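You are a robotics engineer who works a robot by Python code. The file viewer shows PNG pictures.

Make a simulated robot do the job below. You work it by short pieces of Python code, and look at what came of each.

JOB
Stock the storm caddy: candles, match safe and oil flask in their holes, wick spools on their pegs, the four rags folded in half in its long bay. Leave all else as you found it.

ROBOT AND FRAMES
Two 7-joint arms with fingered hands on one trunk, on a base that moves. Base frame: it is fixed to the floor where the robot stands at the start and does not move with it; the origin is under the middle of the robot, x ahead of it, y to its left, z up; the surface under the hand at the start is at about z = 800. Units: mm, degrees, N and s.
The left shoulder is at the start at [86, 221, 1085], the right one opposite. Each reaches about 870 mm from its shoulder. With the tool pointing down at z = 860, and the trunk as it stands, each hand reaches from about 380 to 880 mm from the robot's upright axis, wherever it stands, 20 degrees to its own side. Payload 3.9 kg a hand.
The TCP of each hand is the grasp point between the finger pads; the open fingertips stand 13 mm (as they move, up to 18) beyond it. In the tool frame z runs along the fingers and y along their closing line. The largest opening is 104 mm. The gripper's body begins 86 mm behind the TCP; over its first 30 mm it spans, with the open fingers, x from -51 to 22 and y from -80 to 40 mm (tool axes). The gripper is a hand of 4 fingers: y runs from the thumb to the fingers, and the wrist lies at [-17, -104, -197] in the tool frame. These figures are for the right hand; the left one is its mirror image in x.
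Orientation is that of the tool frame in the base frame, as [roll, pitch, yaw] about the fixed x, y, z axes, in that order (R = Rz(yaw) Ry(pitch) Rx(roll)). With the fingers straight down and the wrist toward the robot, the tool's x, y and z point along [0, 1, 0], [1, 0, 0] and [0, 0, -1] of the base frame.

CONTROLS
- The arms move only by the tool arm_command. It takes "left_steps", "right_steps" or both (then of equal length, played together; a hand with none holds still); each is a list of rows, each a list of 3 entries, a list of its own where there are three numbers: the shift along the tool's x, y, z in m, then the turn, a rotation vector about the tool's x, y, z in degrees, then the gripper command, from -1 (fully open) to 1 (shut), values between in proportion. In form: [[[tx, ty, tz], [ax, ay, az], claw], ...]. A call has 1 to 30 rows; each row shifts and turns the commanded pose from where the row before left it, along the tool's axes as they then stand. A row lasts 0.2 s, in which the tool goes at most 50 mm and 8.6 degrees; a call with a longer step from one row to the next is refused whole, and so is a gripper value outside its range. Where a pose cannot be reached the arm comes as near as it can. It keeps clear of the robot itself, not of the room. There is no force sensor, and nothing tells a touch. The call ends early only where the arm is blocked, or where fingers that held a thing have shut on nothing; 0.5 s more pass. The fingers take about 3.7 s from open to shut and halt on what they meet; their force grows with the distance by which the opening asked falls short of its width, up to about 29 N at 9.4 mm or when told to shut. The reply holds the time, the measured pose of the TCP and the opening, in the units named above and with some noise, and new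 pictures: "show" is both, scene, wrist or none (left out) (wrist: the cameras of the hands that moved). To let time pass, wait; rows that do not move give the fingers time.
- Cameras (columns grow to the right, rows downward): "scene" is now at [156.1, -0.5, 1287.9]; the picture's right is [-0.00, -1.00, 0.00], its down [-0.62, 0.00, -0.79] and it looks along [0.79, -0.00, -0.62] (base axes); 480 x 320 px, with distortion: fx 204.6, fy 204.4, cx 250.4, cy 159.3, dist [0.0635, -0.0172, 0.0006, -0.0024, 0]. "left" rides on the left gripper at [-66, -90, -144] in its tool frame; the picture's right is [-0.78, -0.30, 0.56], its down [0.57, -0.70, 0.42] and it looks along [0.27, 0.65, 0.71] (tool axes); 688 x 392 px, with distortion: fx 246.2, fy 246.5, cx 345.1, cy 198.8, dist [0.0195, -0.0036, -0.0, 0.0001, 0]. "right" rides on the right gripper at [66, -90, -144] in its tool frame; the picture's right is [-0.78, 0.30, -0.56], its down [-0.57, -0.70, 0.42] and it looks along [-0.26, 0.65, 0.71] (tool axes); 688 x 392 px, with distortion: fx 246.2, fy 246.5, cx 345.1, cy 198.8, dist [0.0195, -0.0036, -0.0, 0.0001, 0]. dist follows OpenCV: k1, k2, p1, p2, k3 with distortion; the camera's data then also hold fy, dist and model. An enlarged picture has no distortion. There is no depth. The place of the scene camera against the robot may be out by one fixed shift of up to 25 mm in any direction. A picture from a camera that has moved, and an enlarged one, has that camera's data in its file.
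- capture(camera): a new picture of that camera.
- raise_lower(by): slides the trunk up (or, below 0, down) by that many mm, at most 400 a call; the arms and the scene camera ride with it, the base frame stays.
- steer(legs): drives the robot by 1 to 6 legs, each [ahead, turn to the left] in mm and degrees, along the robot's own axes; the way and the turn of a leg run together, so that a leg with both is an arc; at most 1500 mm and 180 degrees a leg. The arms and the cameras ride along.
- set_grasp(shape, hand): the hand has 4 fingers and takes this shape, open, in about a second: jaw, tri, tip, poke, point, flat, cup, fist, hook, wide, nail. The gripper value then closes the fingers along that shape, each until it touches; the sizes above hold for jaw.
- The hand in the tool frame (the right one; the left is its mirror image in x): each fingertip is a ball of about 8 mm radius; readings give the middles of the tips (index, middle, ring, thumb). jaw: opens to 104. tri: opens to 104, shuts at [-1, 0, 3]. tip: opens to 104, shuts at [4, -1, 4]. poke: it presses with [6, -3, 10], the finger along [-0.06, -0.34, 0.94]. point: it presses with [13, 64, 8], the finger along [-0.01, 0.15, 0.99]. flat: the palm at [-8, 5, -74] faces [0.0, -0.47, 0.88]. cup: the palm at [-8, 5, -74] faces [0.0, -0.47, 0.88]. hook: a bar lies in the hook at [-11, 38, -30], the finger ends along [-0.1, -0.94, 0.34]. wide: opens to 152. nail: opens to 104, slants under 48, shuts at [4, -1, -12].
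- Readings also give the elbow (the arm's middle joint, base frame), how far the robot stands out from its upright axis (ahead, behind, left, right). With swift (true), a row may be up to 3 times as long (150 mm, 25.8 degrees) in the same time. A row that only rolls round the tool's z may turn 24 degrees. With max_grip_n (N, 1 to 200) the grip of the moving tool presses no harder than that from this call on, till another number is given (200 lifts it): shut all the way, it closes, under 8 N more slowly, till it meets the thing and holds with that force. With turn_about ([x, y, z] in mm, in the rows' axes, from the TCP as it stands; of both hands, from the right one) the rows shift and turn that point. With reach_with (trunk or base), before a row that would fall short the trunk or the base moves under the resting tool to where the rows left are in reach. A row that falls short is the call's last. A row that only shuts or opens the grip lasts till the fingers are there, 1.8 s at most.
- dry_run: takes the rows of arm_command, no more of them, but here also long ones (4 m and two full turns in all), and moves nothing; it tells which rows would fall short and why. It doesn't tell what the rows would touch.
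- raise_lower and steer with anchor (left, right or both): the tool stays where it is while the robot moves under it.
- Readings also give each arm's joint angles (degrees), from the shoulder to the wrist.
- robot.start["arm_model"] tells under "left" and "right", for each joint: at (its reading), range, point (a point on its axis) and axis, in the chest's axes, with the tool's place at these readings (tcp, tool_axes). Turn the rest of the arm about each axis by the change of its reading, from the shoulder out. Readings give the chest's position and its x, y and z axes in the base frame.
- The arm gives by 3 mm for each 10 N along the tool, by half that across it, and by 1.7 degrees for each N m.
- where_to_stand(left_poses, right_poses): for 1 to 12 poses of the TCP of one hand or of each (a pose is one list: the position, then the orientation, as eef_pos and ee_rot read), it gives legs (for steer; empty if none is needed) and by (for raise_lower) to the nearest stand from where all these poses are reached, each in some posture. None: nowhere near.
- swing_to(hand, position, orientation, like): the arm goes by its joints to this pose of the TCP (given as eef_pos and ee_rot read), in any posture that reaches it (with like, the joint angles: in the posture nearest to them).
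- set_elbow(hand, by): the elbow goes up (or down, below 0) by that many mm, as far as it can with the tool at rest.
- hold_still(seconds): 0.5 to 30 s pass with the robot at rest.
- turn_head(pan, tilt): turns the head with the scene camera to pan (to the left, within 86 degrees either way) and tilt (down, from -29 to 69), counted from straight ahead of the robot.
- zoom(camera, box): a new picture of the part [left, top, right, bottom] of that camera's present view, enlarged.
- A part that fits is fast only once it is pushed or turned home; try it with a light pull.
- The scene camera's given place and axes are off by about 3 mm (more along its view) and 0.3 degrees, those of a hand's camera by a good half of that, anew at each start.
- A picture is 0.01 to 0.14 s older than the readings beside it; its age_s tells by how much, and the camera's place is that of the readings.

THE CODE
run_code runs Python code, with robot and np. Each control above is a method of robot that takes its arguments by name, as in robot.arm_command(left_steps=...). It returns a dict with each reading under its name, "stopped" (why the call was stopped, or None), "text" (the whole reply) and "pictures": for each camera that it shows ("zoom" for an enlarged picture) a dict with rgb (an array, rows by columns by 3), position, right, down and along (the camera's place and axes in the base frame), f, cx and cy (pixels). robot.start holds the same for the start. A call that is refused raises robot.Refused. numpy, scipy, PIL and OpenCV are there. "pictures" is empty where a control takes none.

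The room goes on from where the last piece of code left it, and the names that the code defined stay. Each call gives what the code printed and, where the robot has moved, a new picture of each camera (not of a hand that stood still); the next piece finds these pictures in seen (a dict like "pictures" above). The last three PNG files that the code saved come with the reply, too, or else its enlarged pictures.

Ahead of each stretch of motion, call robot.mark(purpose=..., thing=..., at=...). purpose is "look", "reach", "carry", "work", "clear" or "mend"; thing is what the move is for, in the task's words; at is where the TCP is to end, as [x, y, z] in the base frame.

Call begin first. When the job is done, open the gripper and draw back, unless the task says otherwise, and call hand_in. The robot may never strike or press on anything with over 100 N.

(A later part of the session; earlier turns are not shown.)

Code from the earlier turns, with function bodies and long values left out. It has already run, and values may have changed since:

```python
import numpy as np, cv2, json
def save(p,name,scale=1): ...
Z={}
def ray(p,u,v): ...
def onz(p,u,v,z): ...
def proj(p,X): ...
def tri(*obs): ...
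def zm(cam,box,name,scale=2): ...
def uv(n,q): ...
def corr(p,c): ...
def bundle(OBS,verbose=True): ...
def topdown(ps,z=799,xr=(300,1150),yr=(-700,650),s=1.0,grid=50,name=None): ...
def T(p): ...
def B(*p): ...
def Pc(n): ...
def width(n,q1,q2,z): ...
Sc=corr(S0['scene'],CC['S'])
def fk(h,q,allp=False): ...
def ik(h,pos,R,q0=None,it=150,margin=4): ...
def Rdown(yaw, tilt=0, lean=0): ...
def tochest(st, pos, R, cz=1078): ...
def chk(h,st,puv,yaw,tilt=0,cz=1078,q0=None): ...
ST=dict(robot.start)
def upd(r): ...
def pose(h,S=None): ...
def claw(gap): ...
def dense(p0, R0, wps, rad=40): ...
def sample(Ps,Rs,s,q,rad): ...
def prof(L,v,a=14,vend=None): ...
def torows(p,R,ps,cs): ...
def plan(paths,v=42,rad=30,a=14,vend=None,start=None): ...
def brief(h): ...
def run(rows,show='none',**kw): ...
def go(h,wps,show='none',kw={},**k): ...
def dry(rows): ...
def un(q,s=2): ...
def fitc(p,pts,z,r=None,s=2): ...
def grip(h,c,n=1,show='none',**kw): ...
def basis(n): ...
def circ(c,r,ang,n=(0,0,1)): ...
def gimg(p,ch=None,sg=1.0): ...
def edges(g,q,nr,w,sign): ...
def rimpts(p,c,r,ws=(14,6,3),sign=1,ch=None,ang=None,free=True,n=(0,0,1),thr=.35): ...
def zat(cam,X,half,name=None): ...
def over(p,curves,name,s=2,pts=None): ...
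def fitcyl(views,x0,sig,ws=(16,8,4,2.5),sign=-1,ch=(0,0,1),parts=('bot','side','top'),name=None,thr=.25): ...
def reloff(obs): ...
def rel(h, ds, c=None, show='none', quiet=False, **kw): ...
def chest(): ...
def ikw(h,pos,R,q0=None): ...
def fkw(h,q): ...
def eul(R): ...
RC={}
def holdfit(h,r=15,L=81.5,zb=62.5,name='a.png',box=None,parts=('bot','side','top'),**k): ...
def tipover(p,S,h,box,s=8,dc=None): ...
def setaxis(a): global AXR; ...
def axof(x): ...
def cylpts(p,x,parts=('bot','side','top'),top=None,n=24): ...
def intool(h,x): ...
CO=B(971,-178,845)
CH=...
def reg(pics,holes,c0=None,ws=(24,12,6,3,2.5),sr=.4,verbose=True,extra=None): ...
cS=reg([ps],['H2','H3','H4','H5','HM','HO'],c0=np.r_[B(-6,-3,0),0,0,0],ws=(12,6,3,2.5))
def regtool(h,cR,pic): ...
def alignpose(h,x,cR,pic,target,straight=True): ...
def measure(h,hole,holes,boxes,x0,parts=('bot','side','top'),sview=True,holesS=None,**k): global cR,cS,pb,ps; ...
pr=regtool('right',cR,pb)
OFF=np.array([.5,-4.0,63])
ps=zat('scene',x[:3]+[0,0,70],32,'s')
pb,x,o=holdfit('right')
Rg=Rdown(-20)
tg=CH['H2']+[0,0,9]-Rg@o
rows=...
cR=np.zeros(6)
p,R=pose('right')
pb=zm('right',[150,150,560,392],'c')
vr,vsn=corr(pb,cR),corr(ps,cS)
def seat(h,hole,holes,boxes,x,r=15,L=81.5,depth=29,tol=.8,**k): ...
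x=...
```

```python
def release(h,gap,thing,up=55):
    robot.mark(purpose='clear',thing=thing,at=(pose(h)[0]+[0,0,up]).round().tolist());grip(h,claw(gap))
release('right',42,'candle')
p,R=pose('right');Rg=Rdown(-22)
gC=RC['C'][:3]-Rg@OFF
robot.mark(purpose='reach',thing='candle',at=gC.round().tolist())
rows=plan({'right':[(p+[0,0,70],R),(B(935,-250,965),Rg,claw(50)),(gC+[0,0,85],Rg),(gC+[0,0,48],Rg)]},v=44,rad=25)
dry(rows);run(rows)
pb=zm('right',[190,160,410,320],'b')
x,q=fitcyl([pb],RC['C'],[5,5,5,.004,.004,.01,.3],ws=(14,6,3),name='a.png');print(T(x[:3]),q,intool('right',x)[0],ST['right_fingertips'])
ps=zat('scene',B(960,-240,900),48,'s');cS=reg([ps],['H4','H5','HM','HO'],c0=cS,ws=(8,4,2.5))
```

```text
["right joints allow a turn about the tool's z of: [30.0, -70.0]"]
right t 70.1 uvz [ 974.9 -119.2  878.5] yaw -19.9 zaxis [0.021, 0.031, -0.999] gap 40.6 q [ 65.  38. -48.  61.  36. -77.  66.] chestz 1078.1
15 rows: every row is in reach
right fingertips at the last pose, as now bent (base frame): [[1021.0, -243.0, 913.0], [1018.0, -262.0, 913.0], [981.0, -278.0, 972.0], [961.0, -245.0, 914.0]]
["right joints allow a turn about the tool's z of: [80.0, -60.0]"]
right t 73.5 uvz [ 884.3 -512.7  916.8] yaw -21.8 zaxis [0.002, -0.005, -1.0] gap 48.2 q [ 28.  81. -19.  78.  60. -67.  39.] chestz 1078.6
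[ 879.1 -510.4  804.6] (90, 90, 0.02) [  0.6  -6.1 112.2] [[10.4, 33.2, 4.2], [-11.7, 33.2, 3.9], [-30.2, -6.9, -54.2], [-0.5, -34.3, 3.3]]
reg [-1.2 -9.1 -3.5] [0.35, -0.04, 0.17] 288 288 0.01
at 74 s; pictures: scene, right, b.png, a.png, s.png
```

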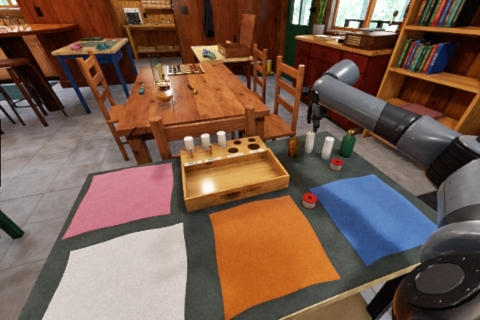

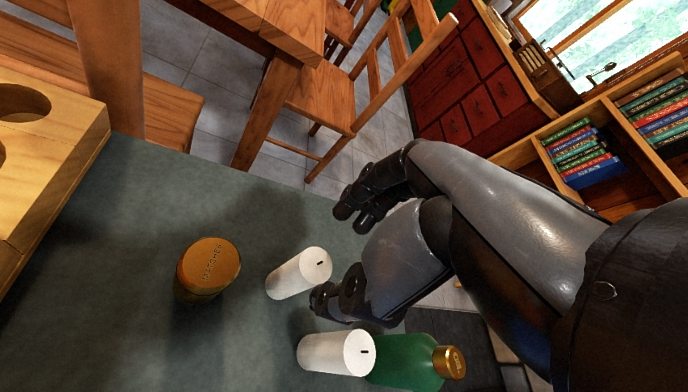

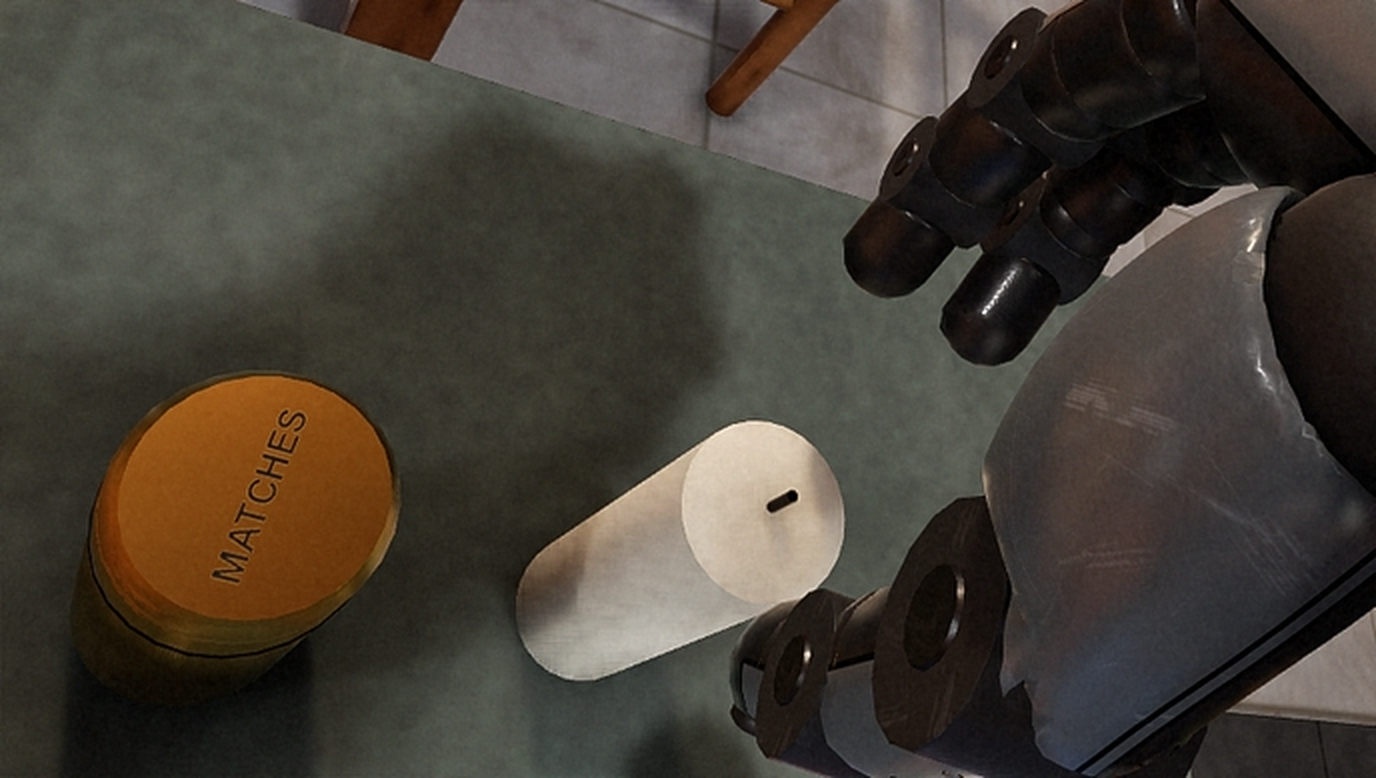

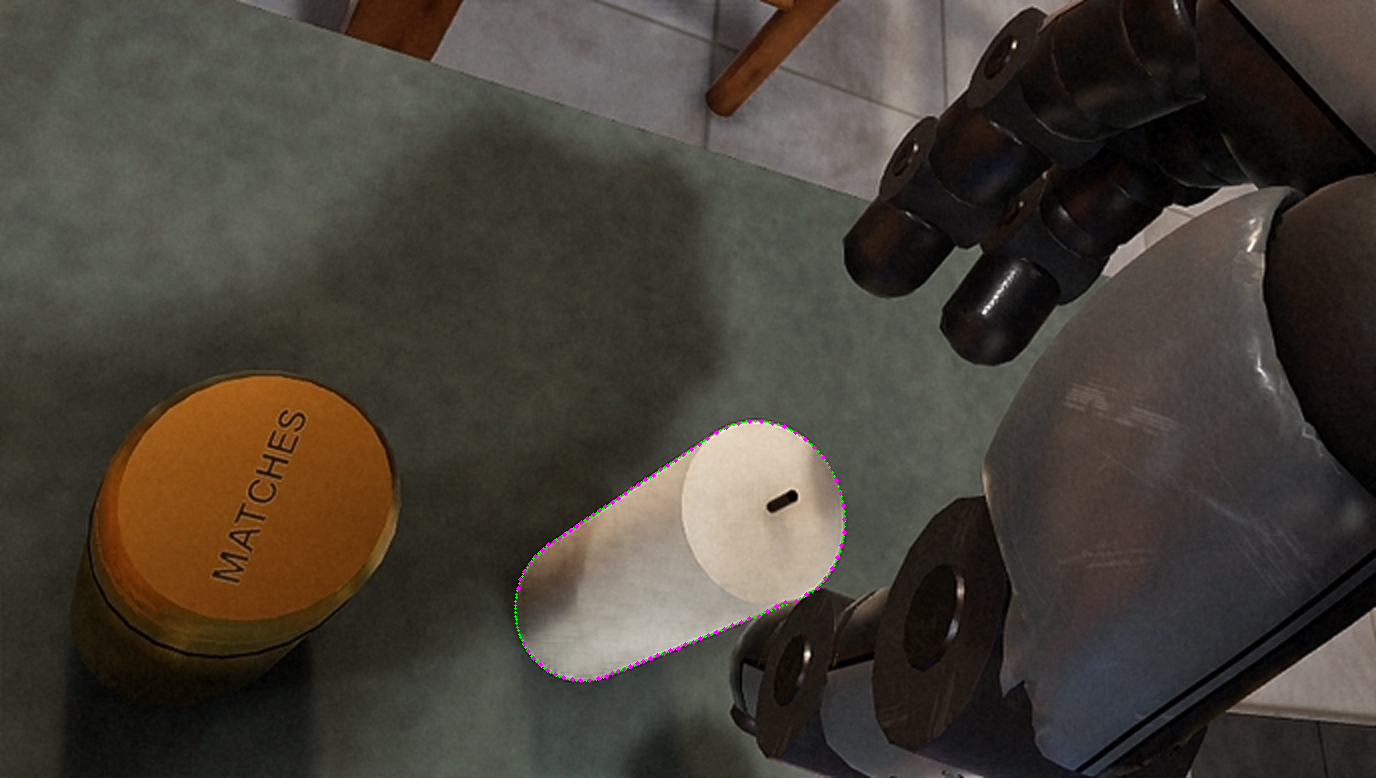

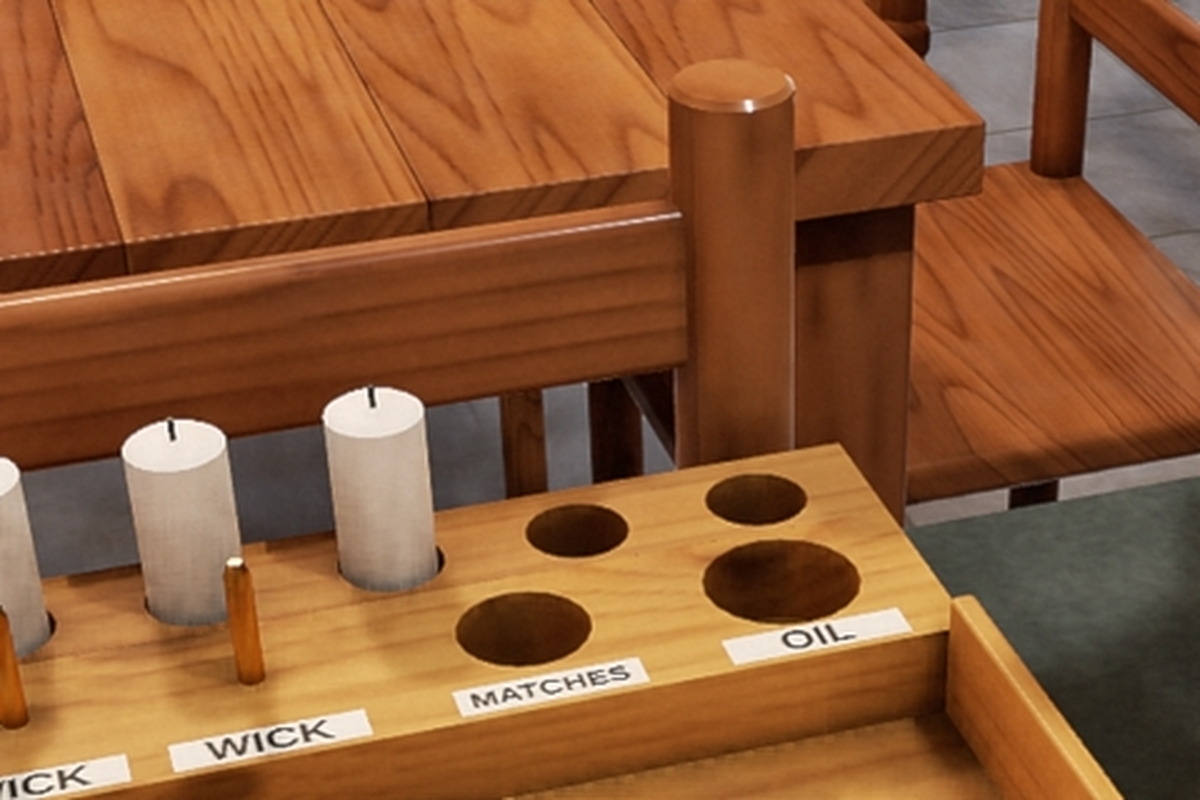

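```python
xC=x
cpr=reg([Z['c']] if False else [pr],['H3','H4','H5','HM','HO']) if isinstance(pr,dict) else None
pd_=zm('right',[285,300,485,392],'c')
xD,q=fitcyl([pd_],np.r_[B(818,-549,804),0,0,15,81.5],[8,8,8,.004,.004,.01,.3],ws=(24,12,6,3));print('D',T(xD[:3]),q)
X,e=tri((corr(ps,cS),*un((732,83),2.5)),(corr(Sc,np.r_[B(-8,0,2),0,0,0]),250.2,85.8));
vsn=corr(ps,cS)
for z in (945,950,955): 
    a_=onz(vsn,*un((668,92),2.5),z);b_=onz(vsn,*un((795,86),2.5),z);print(z,T((a_+b_)/2),np.linalg.norm(a_-b_))
OFF=np.array([.2,-3.5,63])
go('right',[(xC[:3]-Rg@OFF,Rg,claw(46))],v=18,a=9)
def prefit(x0):
    pb=zm('right',[190,160,410,320],'b')
    x,q=fitcyl([pb],x0,[5,5,5,.004,.004,.01,.3],ws=(10,5,3));o=intool('right',x)[0];print('before closing',q,o);return o
o=prefit(xC)
if np.abs((o-OFF)[:2]).max()<1.3:
    grip('right',claw(21),1,max_grip_n=7);print(ST['right_fingertips'])
    pb,x,o=holdfit('right')
```

```text
D [ 819.5 -550.   804.9] (91, 91, 0.02)
945 [1065.5 -321.5  945. ] 42.38530269048827
950 [1053.6 -317.7  950. ] 41.73850080303325
955 [1041.8 -313.9  955. ] 41.091698915578256
["right joints allow a turn about the tool's z of: [80.0, -60.0]"]
right t 74.8 uvz [ 881.6 -511.2  866.9] yaw -21.9 zaxis [0.005, 0.002, -1.0] gap 45.1 q [ 24.  79. -20.  79.  57. -62.  41.] chestz 1078.6
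before closing (72, 74, 0.02) [ 0.2 -3.  62.1]
["right joints allow a turn about the tool's z of: [80.0, -60.0]"]
right t 76.1 uvz [ 881.9 -511.2  866.8] yaw -21.9 zaxis [0.005, 0.002, -1.0] gap 25.4 q [ 24.  79. -20.  79.  57. -62.  41.] chestz 1078.6
[[8.5, 19.7, 4.2], [-11.3, 18.9, 3.2], [-30.3, -7.0, -58.7], [0.1, -20.9, 2.6]]
held (64, 64, 0.01) bottom uvz [ 879.2 -510.2  804.8] in tool [-0.28, -3.09, 62.03] axis [0.019, 0.004, -1.0]
at 76 s; pictures: scene, right, c.png, b.png, a.png
```

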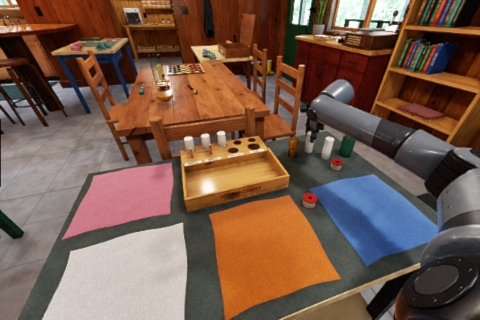

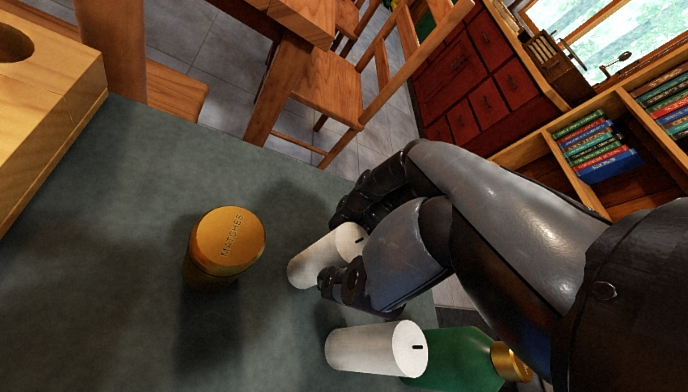

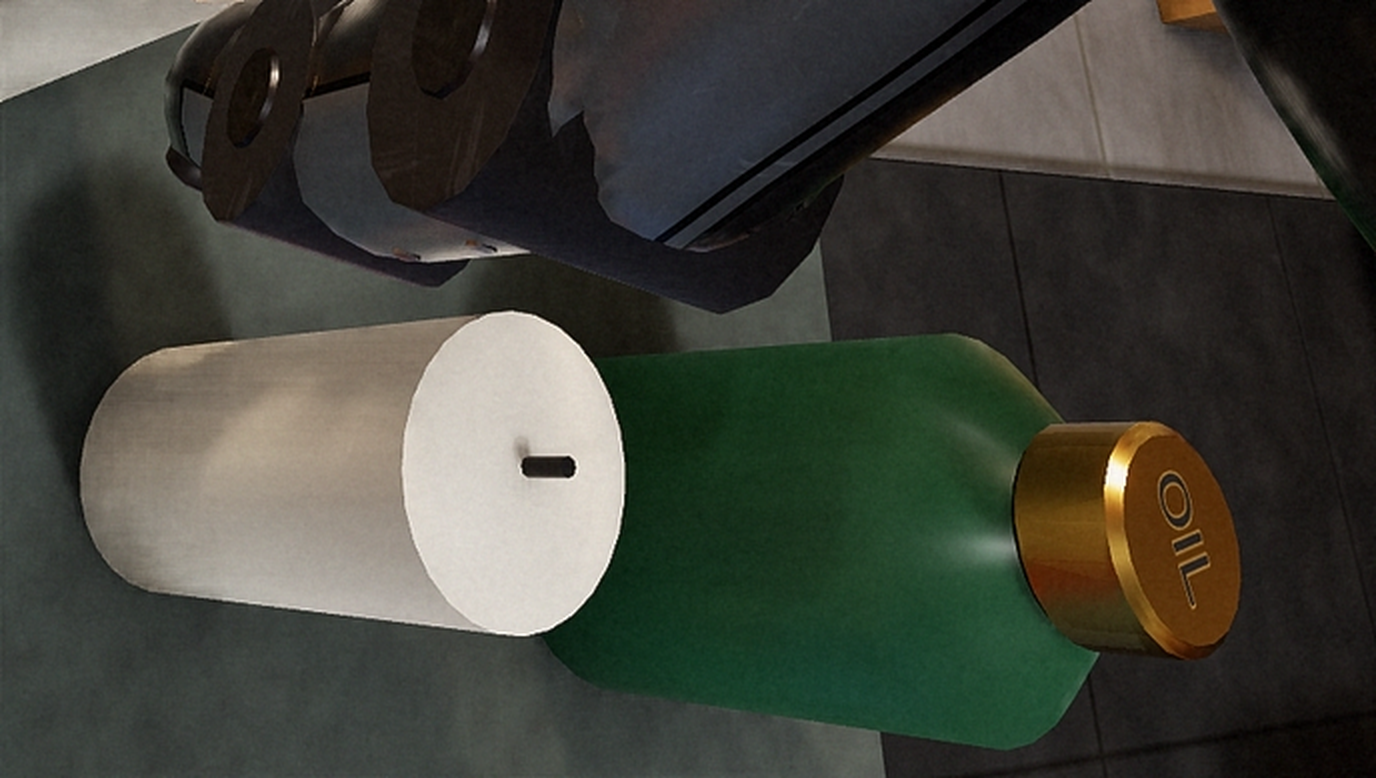

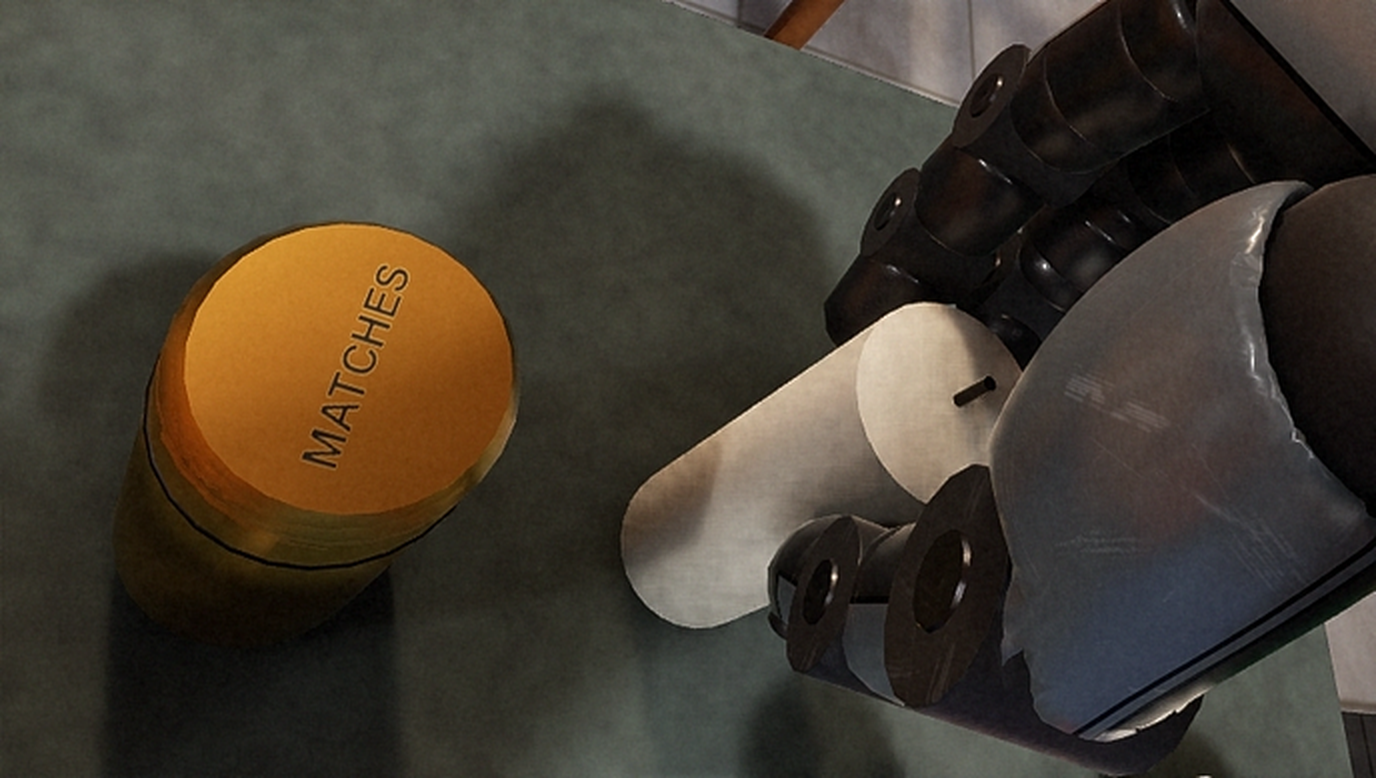

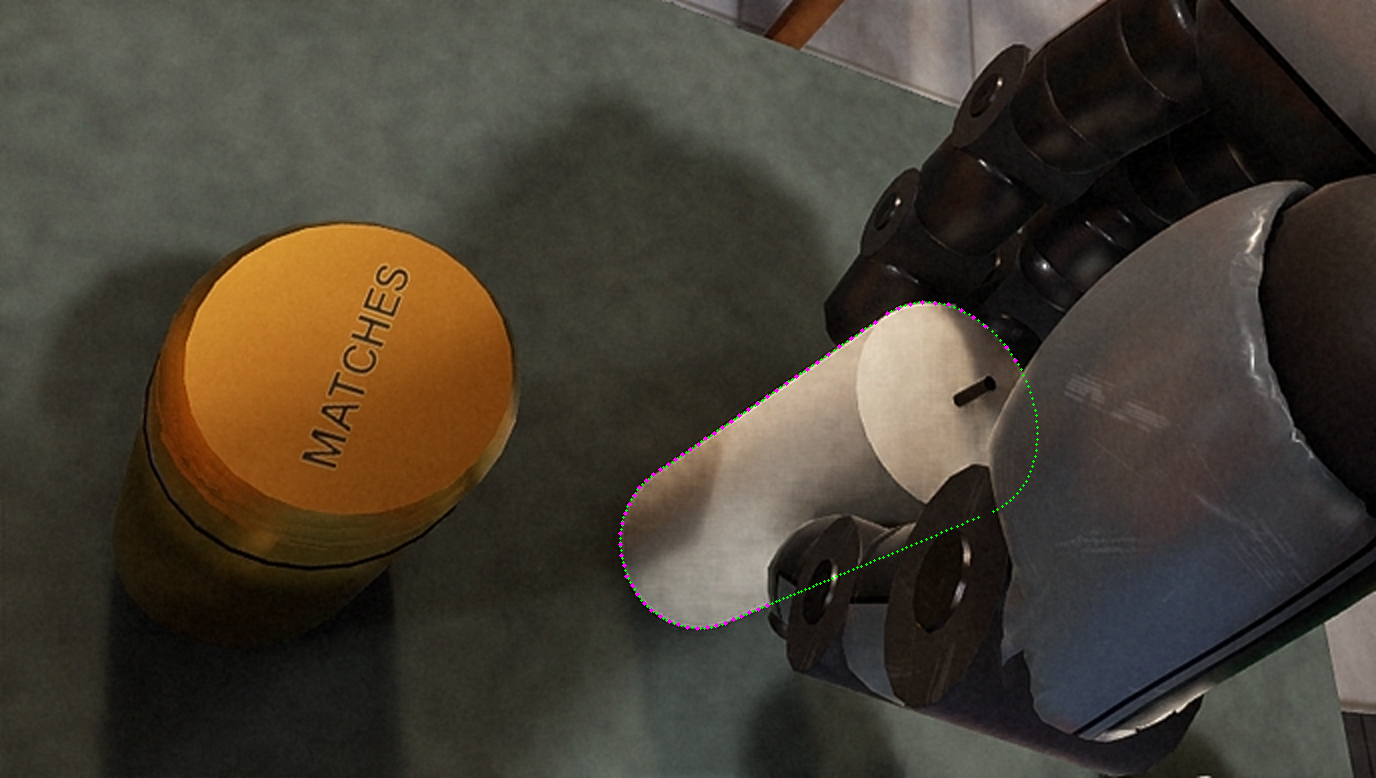

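```python
robot.mark(purpose='carry',thing='candle',at=(CH['H5']+[0,0,34]).round().tolist())
p,R=pose('right');Rg=Rdown(-62)
tg=CH['H5']+B(2,1,10)-Rg@o
rows=plan({'right':[(p+[0,0,80],R),(B(915,-430,962),Rdown(-45)),(B(962,-310,955),Rg),(tg+[0,0,22],Rg),(tg,Rg)]},v=36,rad=22,vend=8)
dry(rows);run(rows);print(ST['right_fingertips'])
p,R=pose('right');cR=np.zeros(6)
pb=zm('right',[150,150,560,392],'c')
```

```text
14 rows: every row is in reach
right fingertips at the last pose, as now bent (base frame): [[1041.0, -27.0, 914.0], [1026.0, -41.0, 915.0], [994.0, -35.0, 976.0], [1006.0, -4.0, 915.0]]
["right joints allow a turn about the tool's z of: [0.0, -100.0]"]
right t 79.4 uvz [ 976.2 -299.5  917.7] yaw -62.1 zaxis [-0.006, 0.005, -1.0] gap 23.3 q [ 72.  41. -47.  40.  33. -92.  83.] chestz 1078.6
[[8.5, 18.5, 4.5], [-11.5, 18.0, 3.0], [-29.7, -4.9, -60.2], [0.0, -22.4, 3.3]]
at 79 s; pictures: scene, right, c.png
```

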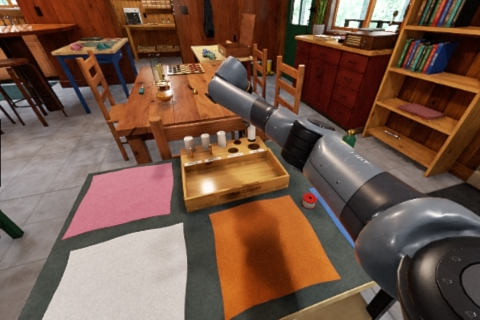

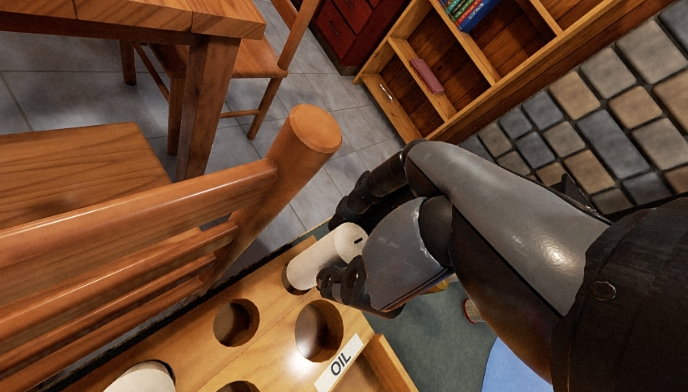

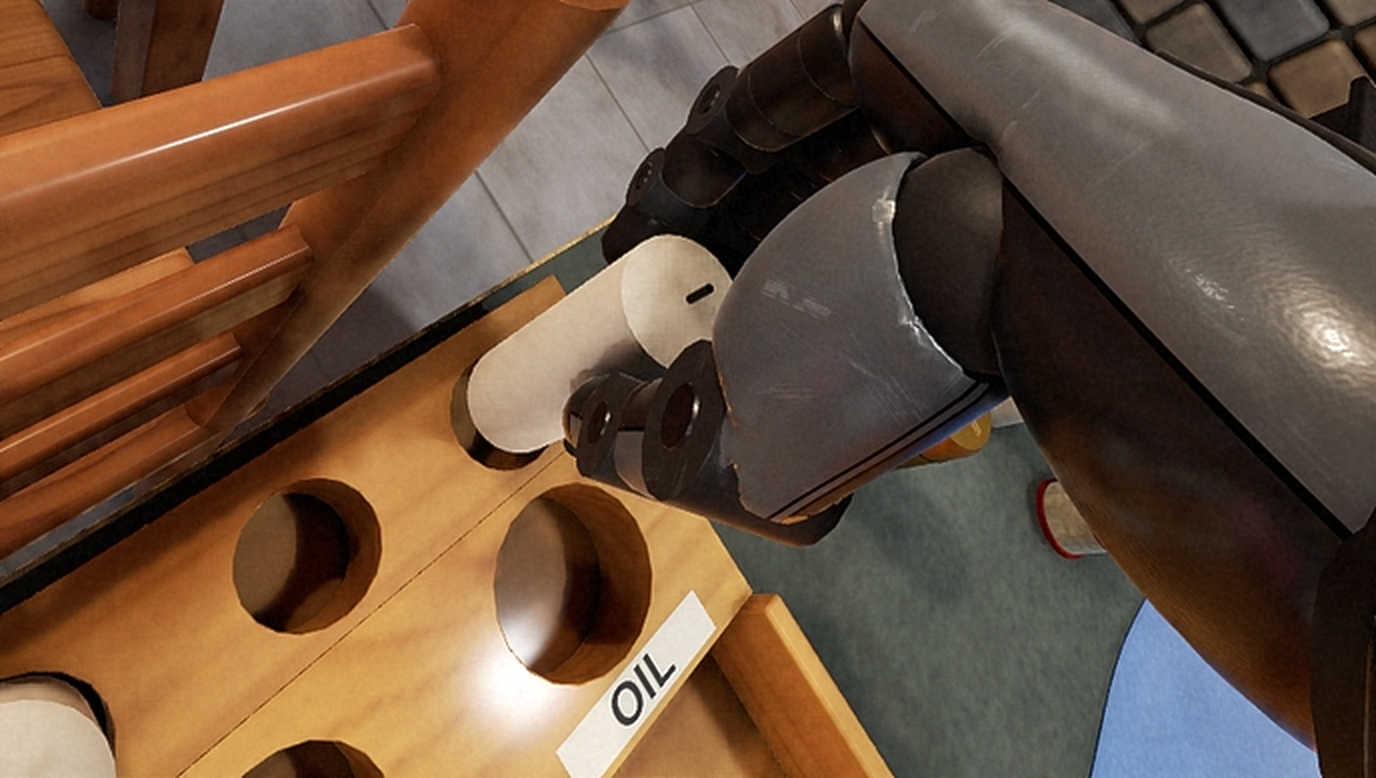

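```python
bx=[[200,205,400,392]]
x=measure('right','H5',['H4','H5','HM','HO'],bx,np.r_[p+R@o+B(-2,0,0),0,0,15,81.5],holesS=['H4','HM','HO'])
if np.abs(T(x[:3]-CH['H5'])[:2]).max()<7:
    x,ok=seat('right','H5',['H4','H5','HM','HO'],bx,x,sview=False)
    x=measure('right','H5',['H4','HM','HO'],[[150,205,400,392]],np.r_[CH['H5']+[0,0,-29],0,0,15,81.5],parts=('side','top','topn'),sview=False)
```

```text
reg [-2.5 -2.3  1. ] [0.25, -0.08, 0.58] 158 171 0.45
reg [-1.1 -7.7 -4.4] [0.29, -0.1, 0.1] 202 202 0.01
hand  [ 1.7  0.2 11.2] [  3.1   0.2 100. ] (67, 67, 0.02)
both  [ 1.7 -0.3 10. ] [ 3.2 -0.7 99.9] (118, 118, 0.13)
["right joints allow a turn about the tool's z of: [10.0, -110.0]"]
right t 80.4 uvz [ 972.2 -300.1  910.4] yaw -62.1 zaxis [0.028, -0.009, -1.0] gap 23.5 q [ 68.  43. -46.  48.  31. -93.  86.] chestz 1078.6
reg [-3.4 -1.6  0.8] [0.12, -0.37, 0.58] 159 169 0.44
hand  [-0.6 -1.9  3.4] [  0.    2.3 100. ] (66, 66, 0.03)
["right joints allow a turn about the tool's z of: [10.0, -110.0]"]
right t 81.1 uvz [ 973.  -298.3  910.3] yaw -62.2 zaxis [0.028, 0.015, -1.0] gap 23.5 q [ 68.  43. -45.  48.  32. -92.  86.] chestz 1078.6
reg [-3.8 -1.9  1. ] [0.2, -0.42, 0.62] 150 174 0.42
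hand  [0.1 1.1 3.1] [ -0.1  -0.2 100. ] (66, 66, 0.03)
["right joints allow a turn about the tool's z of: [10.0, -110.0]"]
right t 82.8 uvz [ 973.  -299.4  878.6] yaw -62.2 zaxis [0.03, 0.014, -0.999] gap 23.5 q [ 65.  42. -45.  47.  31. -90.  88.] chestz 1078.6
[[8.5, 18.5, 4.5], [-11.5, 18.0, 3.0], [-30.6, -5.7, -61.7], [0.0, -22.4, 3.3]]
reg [-1.4 -2.   0.1] [0.02, 0.19, 0.48] 113 126 0.25
hand  [  0.    0.  -29.3] [  1.   0. 100.] (47, 48, 0.1)
at 83 s; pictures: scene, right, b.png, a.png
```

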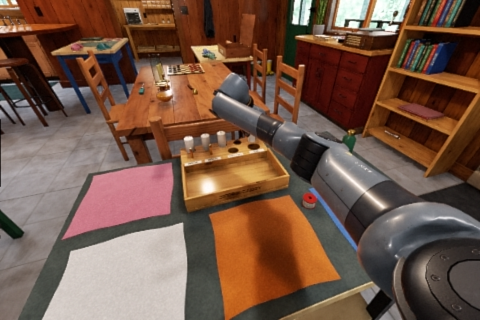

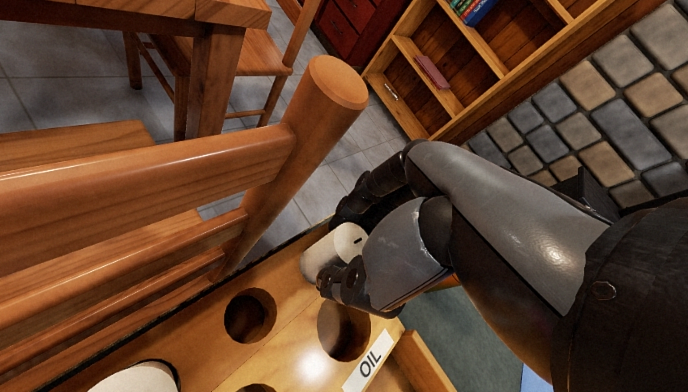

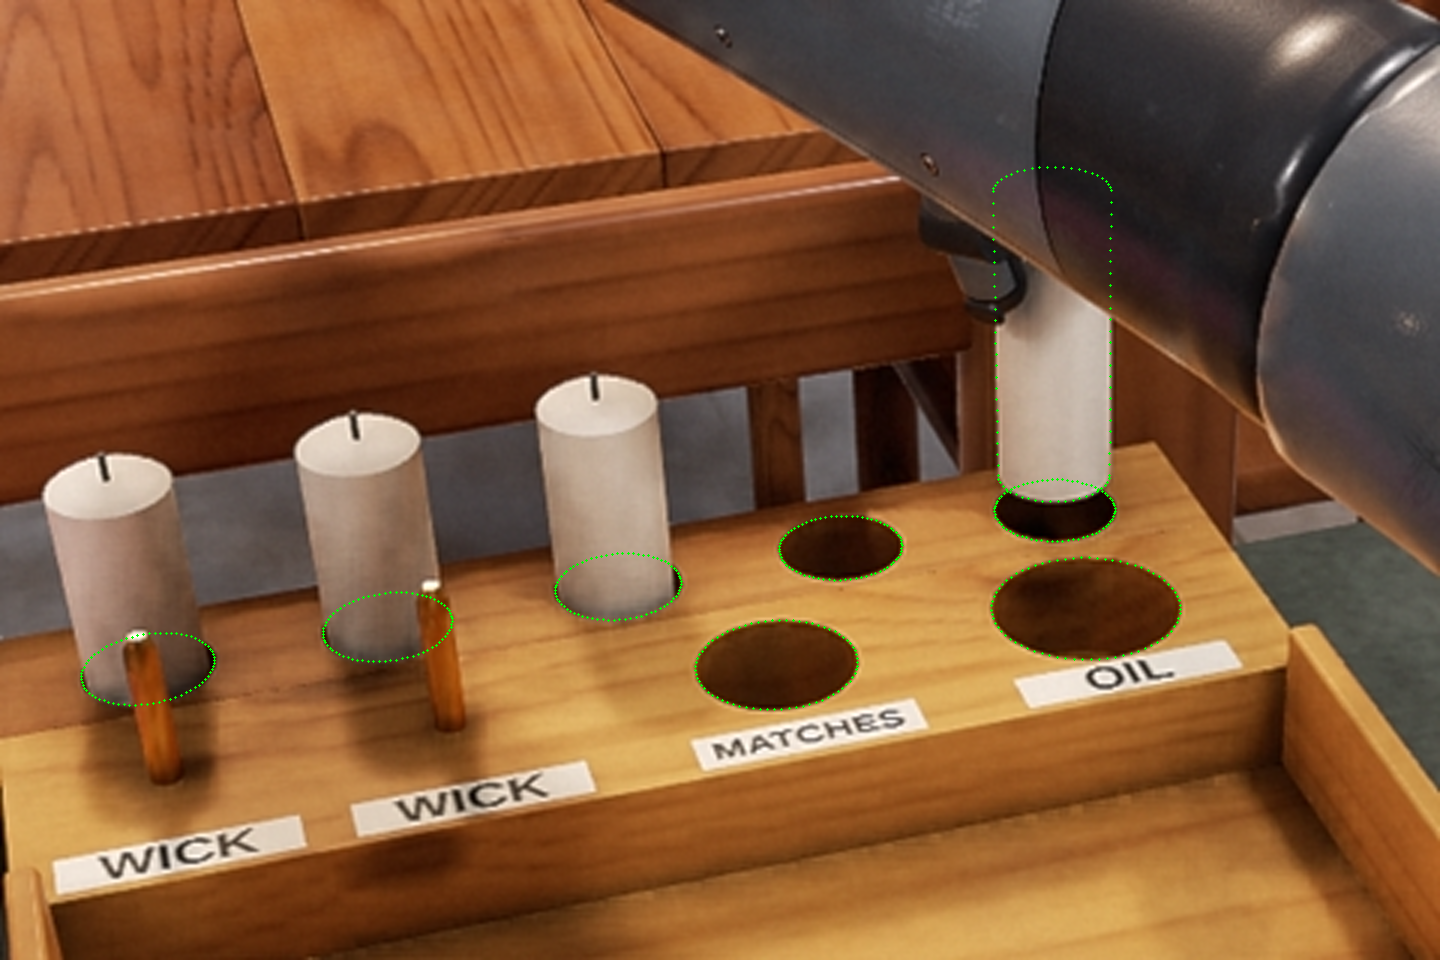

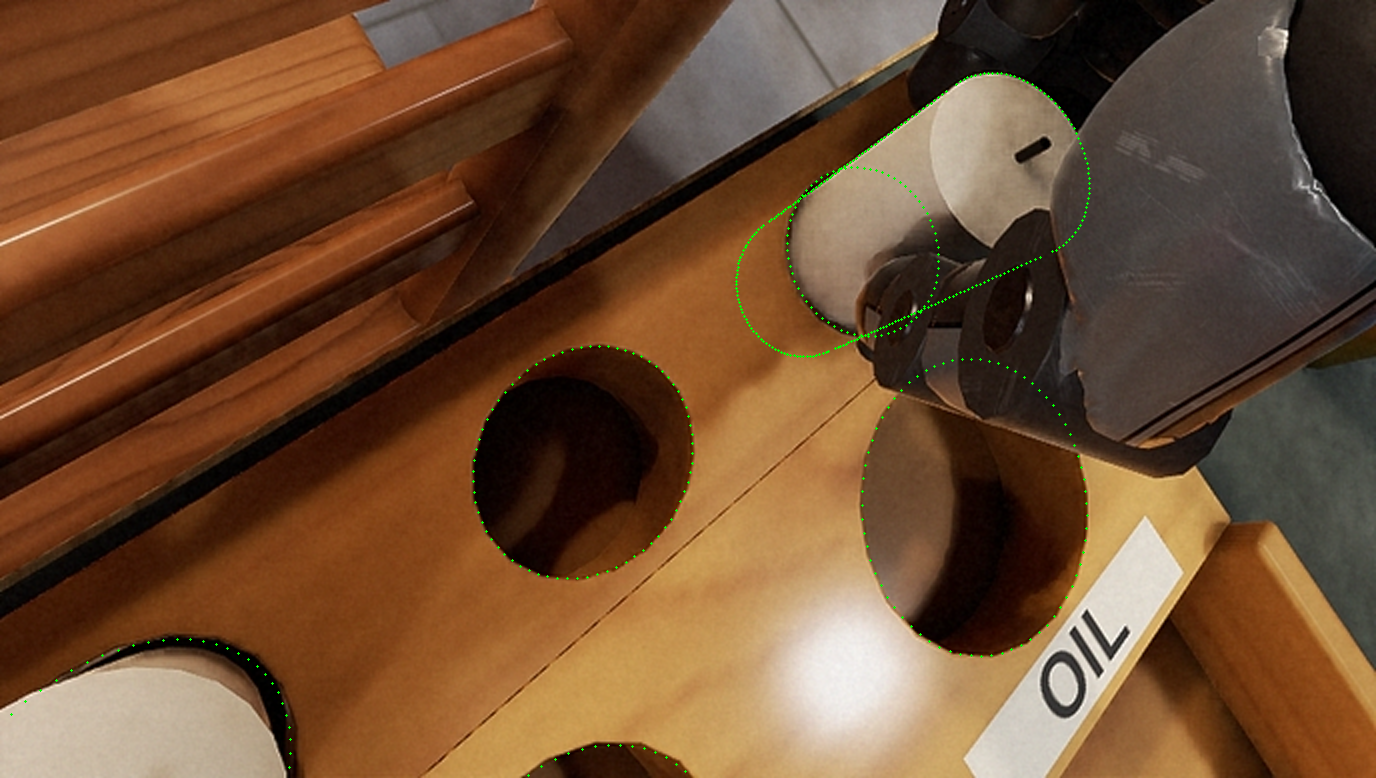

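```python
release('right',42,'candle')
p,R=pose('right');Rg=Rdown(-8)
gD=xD[:3]-Rg@OFF
robot.mark(purpose='reach',thing='candle',at=gD.round().tolist())
rows=plan({'right':[(p+[0,0,65],R),(B(900,-400,965),Rdown(-42),claw(48)),(gD+[0,0,90],Rg),(gD+[0,0,48],Rg)]},v=44,rad=25)
dry(rows);run(rows)
pb=zm('right',[190,160,410,320],'b')
x,q=fitcyl([pb],xD,[5,5,5,.004,.004,.01,.3],ws=(14,6,3));print(T(x[:3]),q,intool('right',x)[0],ST['right_fingertips'])
xD=x;pF=zm('right',[330,260,560,392],'c')
if q[0]>70:
    go('right',[(xD[:3]-Rg@OFF,Rg,claw(45))],v=18,a=9)
    o=prefit(xD)
    if np.abs((o-OFF)[:2]).max()<1.3:
        grip('right',claw(21),1,max_grip_n=7);print(ST['right_fingertips'])
        pb,x,o=holdfit('right')
```

```text
["right joints allow a turn about the tool's z of: [10.0, -110.0]"]
right t 84.2 uvz [ 972.7 -299.5  878.3] yaw -62.2 zaxis [0.029, 0.013, -1.0] gap 40.3 q [ 65.  42. -45.  47.  31. -90.  88.] chestz 1078.6
13 rows: every row is in reach
right fingertips at the last pose, as now bent (base frame): [[970.0, -290.0, 911.0], [973.0, -309.0, 911.0], [940.0, -333.0, 970.0], [913.0, -307.0, 912.0]]
["right joints allow a turn about the tool's z of: [120.0, -60.0]"]
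right t 87.3 uvz [ 822.7 -550.7  914. ] yaw -8.1 zaxis [-0.0, 0.009, -1.0] gap 45.8 q [ -0.  88.   6.  85.  76. -60.  19.] chestz 1078.5
[ 819.5 -549.5  804.3] (80, 82, 0.02) [ -0.2  -3.1 109.8] [[10.9, 31.5, 4.7], [-10.8, 31.5, 4.7], [-30.1, -6.7, -53.7], [0.5, -33.1, 3.0]]
["right joints allow a turn about the tool's z of: [120.0, -60.0]"]
right t 88.7 uvz [ 822.9 -550.9  867.6] yaw -8.1 zaxis [-0.002, 0.0, -1.0] gap 44.6 q [ -0.  84.   2.  85.  72. -56.  20.] chestz 1078.5
before closing (65, 69, 0.03) [ 1.3 -3.3 62.9]
["right joints allow a turn about the tool's z of: [120.0, -60.0]"]
right t 90.2 uvz [ 823.1 -550.8  867.7] yaw -8.1 zaxis [-0.002, -0.001, -1.0] gap 25.2 q [ -0.  84.   2.  85.  72. -56.  20.] chestz 1078.5
[[7.6, 18.3, 3.9], [-11.0, 17.6, 3.2], [-29.2, -7.5, -58.5], [-1.9, -20.8, 2.4]]
held (60, 60, 0.01) bottom uvz [ 819.3 -548.5  805.3] in tool [1.89, -3.94, 62.42] axis [-0.005, 0.012, -1.0]
at 90 s; pictures: scene, right, c.png, b.png, a.png
```

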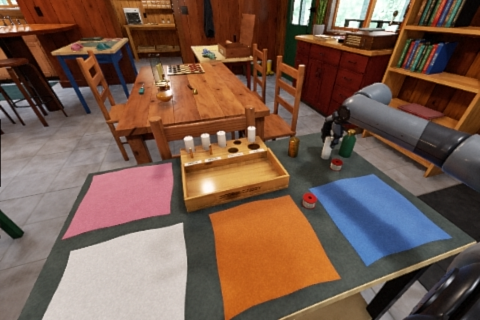

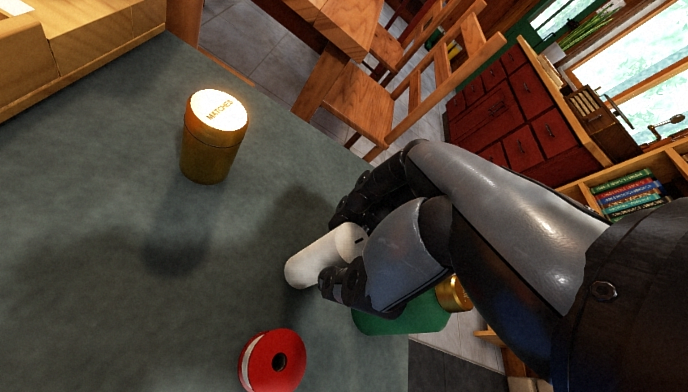

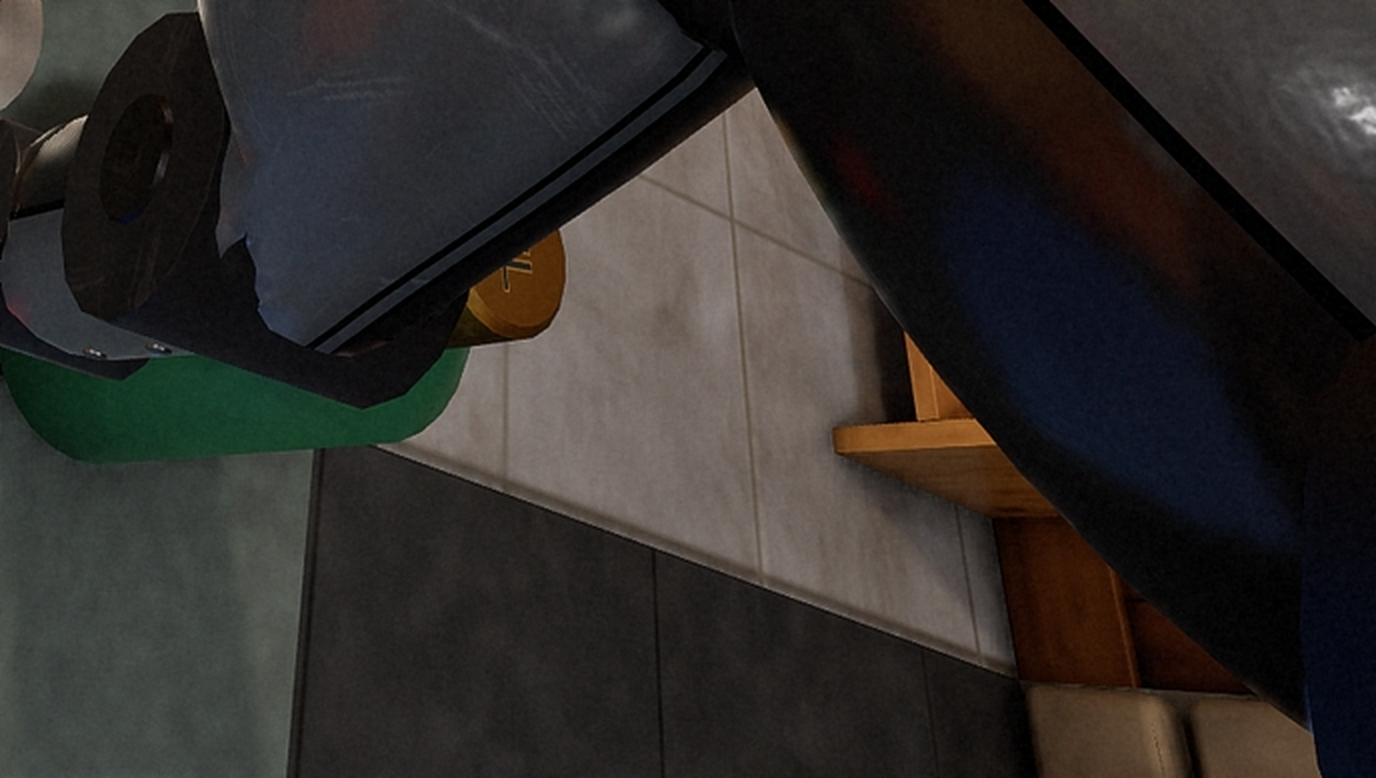

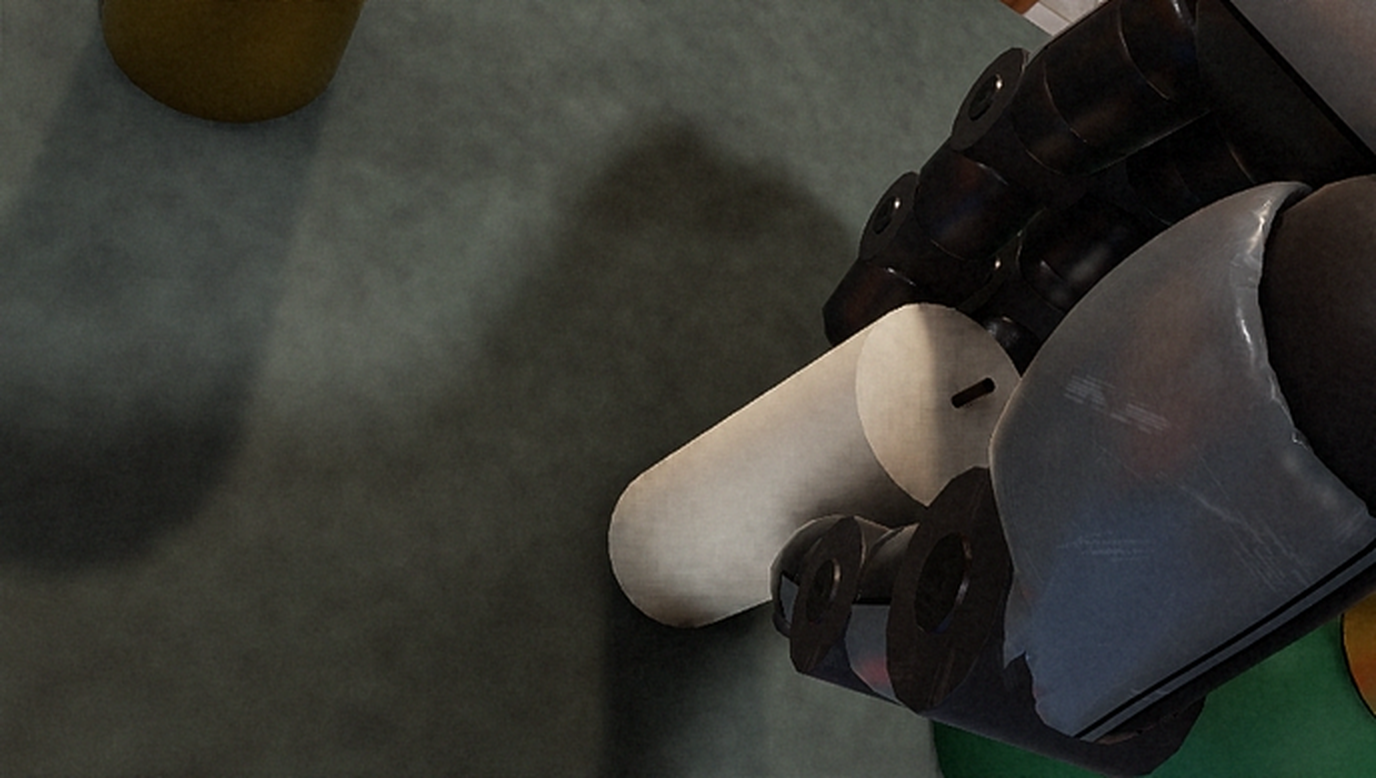

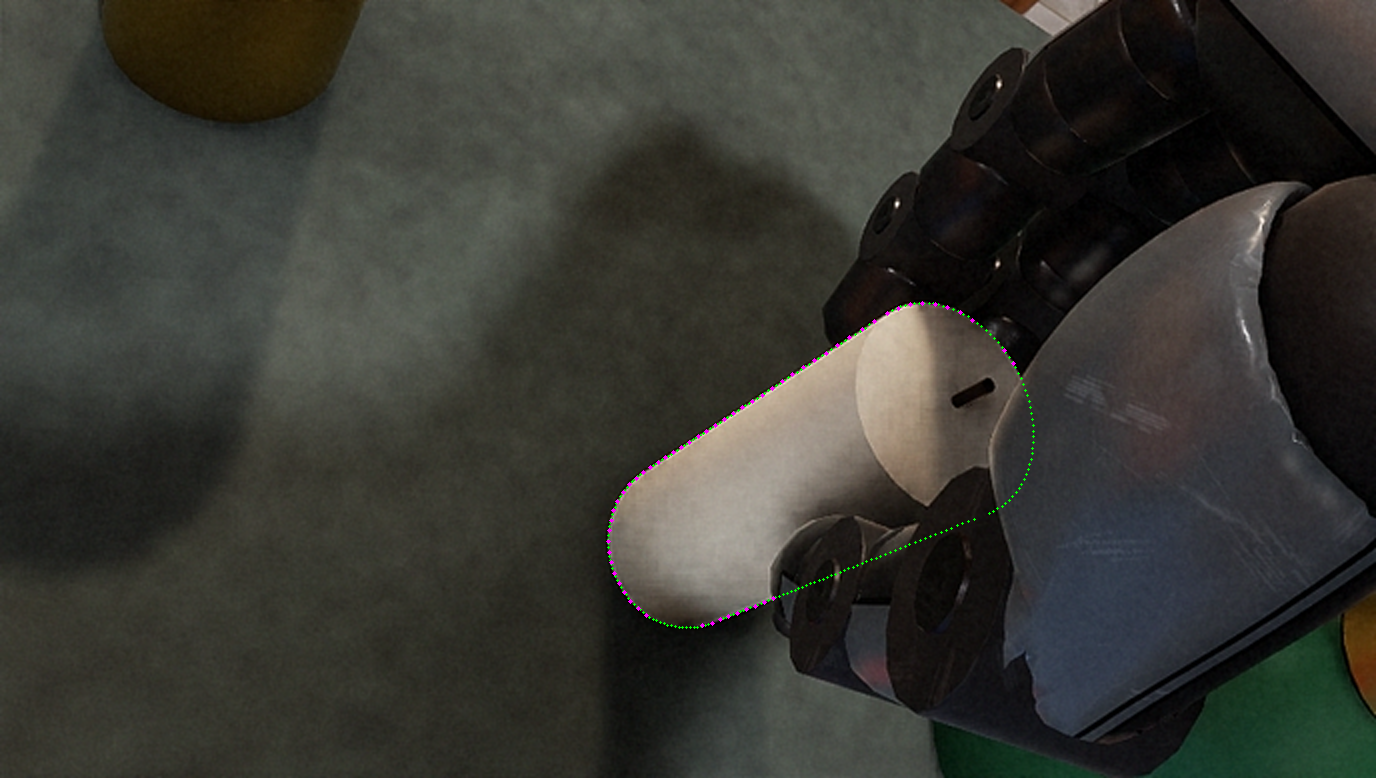

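```python
pM=zm('right',[130,75,300,195],'c')
xM,q=fitcyl([pM],np.r_[B(876,-437,804.5),0,0,19,70],[8,8,.5,.004,.004,2,5],ws=(24,12,6,3),sign=-1,ch=(1,0,-1),name='m.png');print('M',T(xM[:3]),xM[5:],q)
robot.mark(purpose='carry',thing='candle',at=(CH['H4']+[0,0,34]).round().tolist())
p,R=pose('right');Rg=Rdown(-8)
tg=CH['H4']+B(2,2,10)-Rg@o
rows=plan({'right':[(p+[0,0,90],R),(B(850,-430,968),Rg),(B(925,-255,968),Rg),(tg+[0,0,32],Rg),(tg,Rg)]},v=38,rad=22,vend=8)
dry(rows);run(rows);print(ST['right_fingertips'])
p,R=pose('right');cR=np.r_[B(-2,-2,1),0,0,0]
bx=[[180,200,420,392]]
x=measure('right','H4',['H4','HM','HO'],bx,np.r_[p+R@o+B(-2,-2,0),0,0,15,81.5],holesS=['H4','HM','HO'])
```

```text
M [ 872.7 -437.4  804.5] [18.6 70.4] (79, 85, 0.19)
17 rows: every row is in reach
right fingertips at the last pose, as now bent (base frame): [[1021.0, 51.0, 913.0], [1023.0, 32.0, 914.0], [1001.0, 10.0, 975.0], [983.0, 37.0, 915.0]]
["right joints allow a turn about the tool's z of: [60.0, -60.0]"]
right t 94.1 uvz [ 976.1 -237.3  916.9] yaw -7.9 zaxis [0.001, -0.002, -1.0] gap 23.8 q [ 60.  53. -41.  67.  47. -73.  43.] chestz 1078.3
[[7.6, 18.3, 3.9], [-11.0, 17.6, 3.2], [-30.7, -4.2, -65.6], [-0.1, -19.8, 3.2]]
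reg [-2.5 -0.4  0.6] [0.3, -0.3, 0.47] 179 179 0.25
reg [-1.4 -8.  -4. ] [0.29, -0.08, 0.12] 195 196 0.02
hand  [ 2.5  3.4 10.1] [ -1.9   0.3 100. ] (61, 61, 0.05)
both  [2.7 3.2 9.4] [ -1.5   0.1 100. ] (133, 139, 0.17)
at 94 s; pictures: scene, right, m.png, b.png, a.png
```

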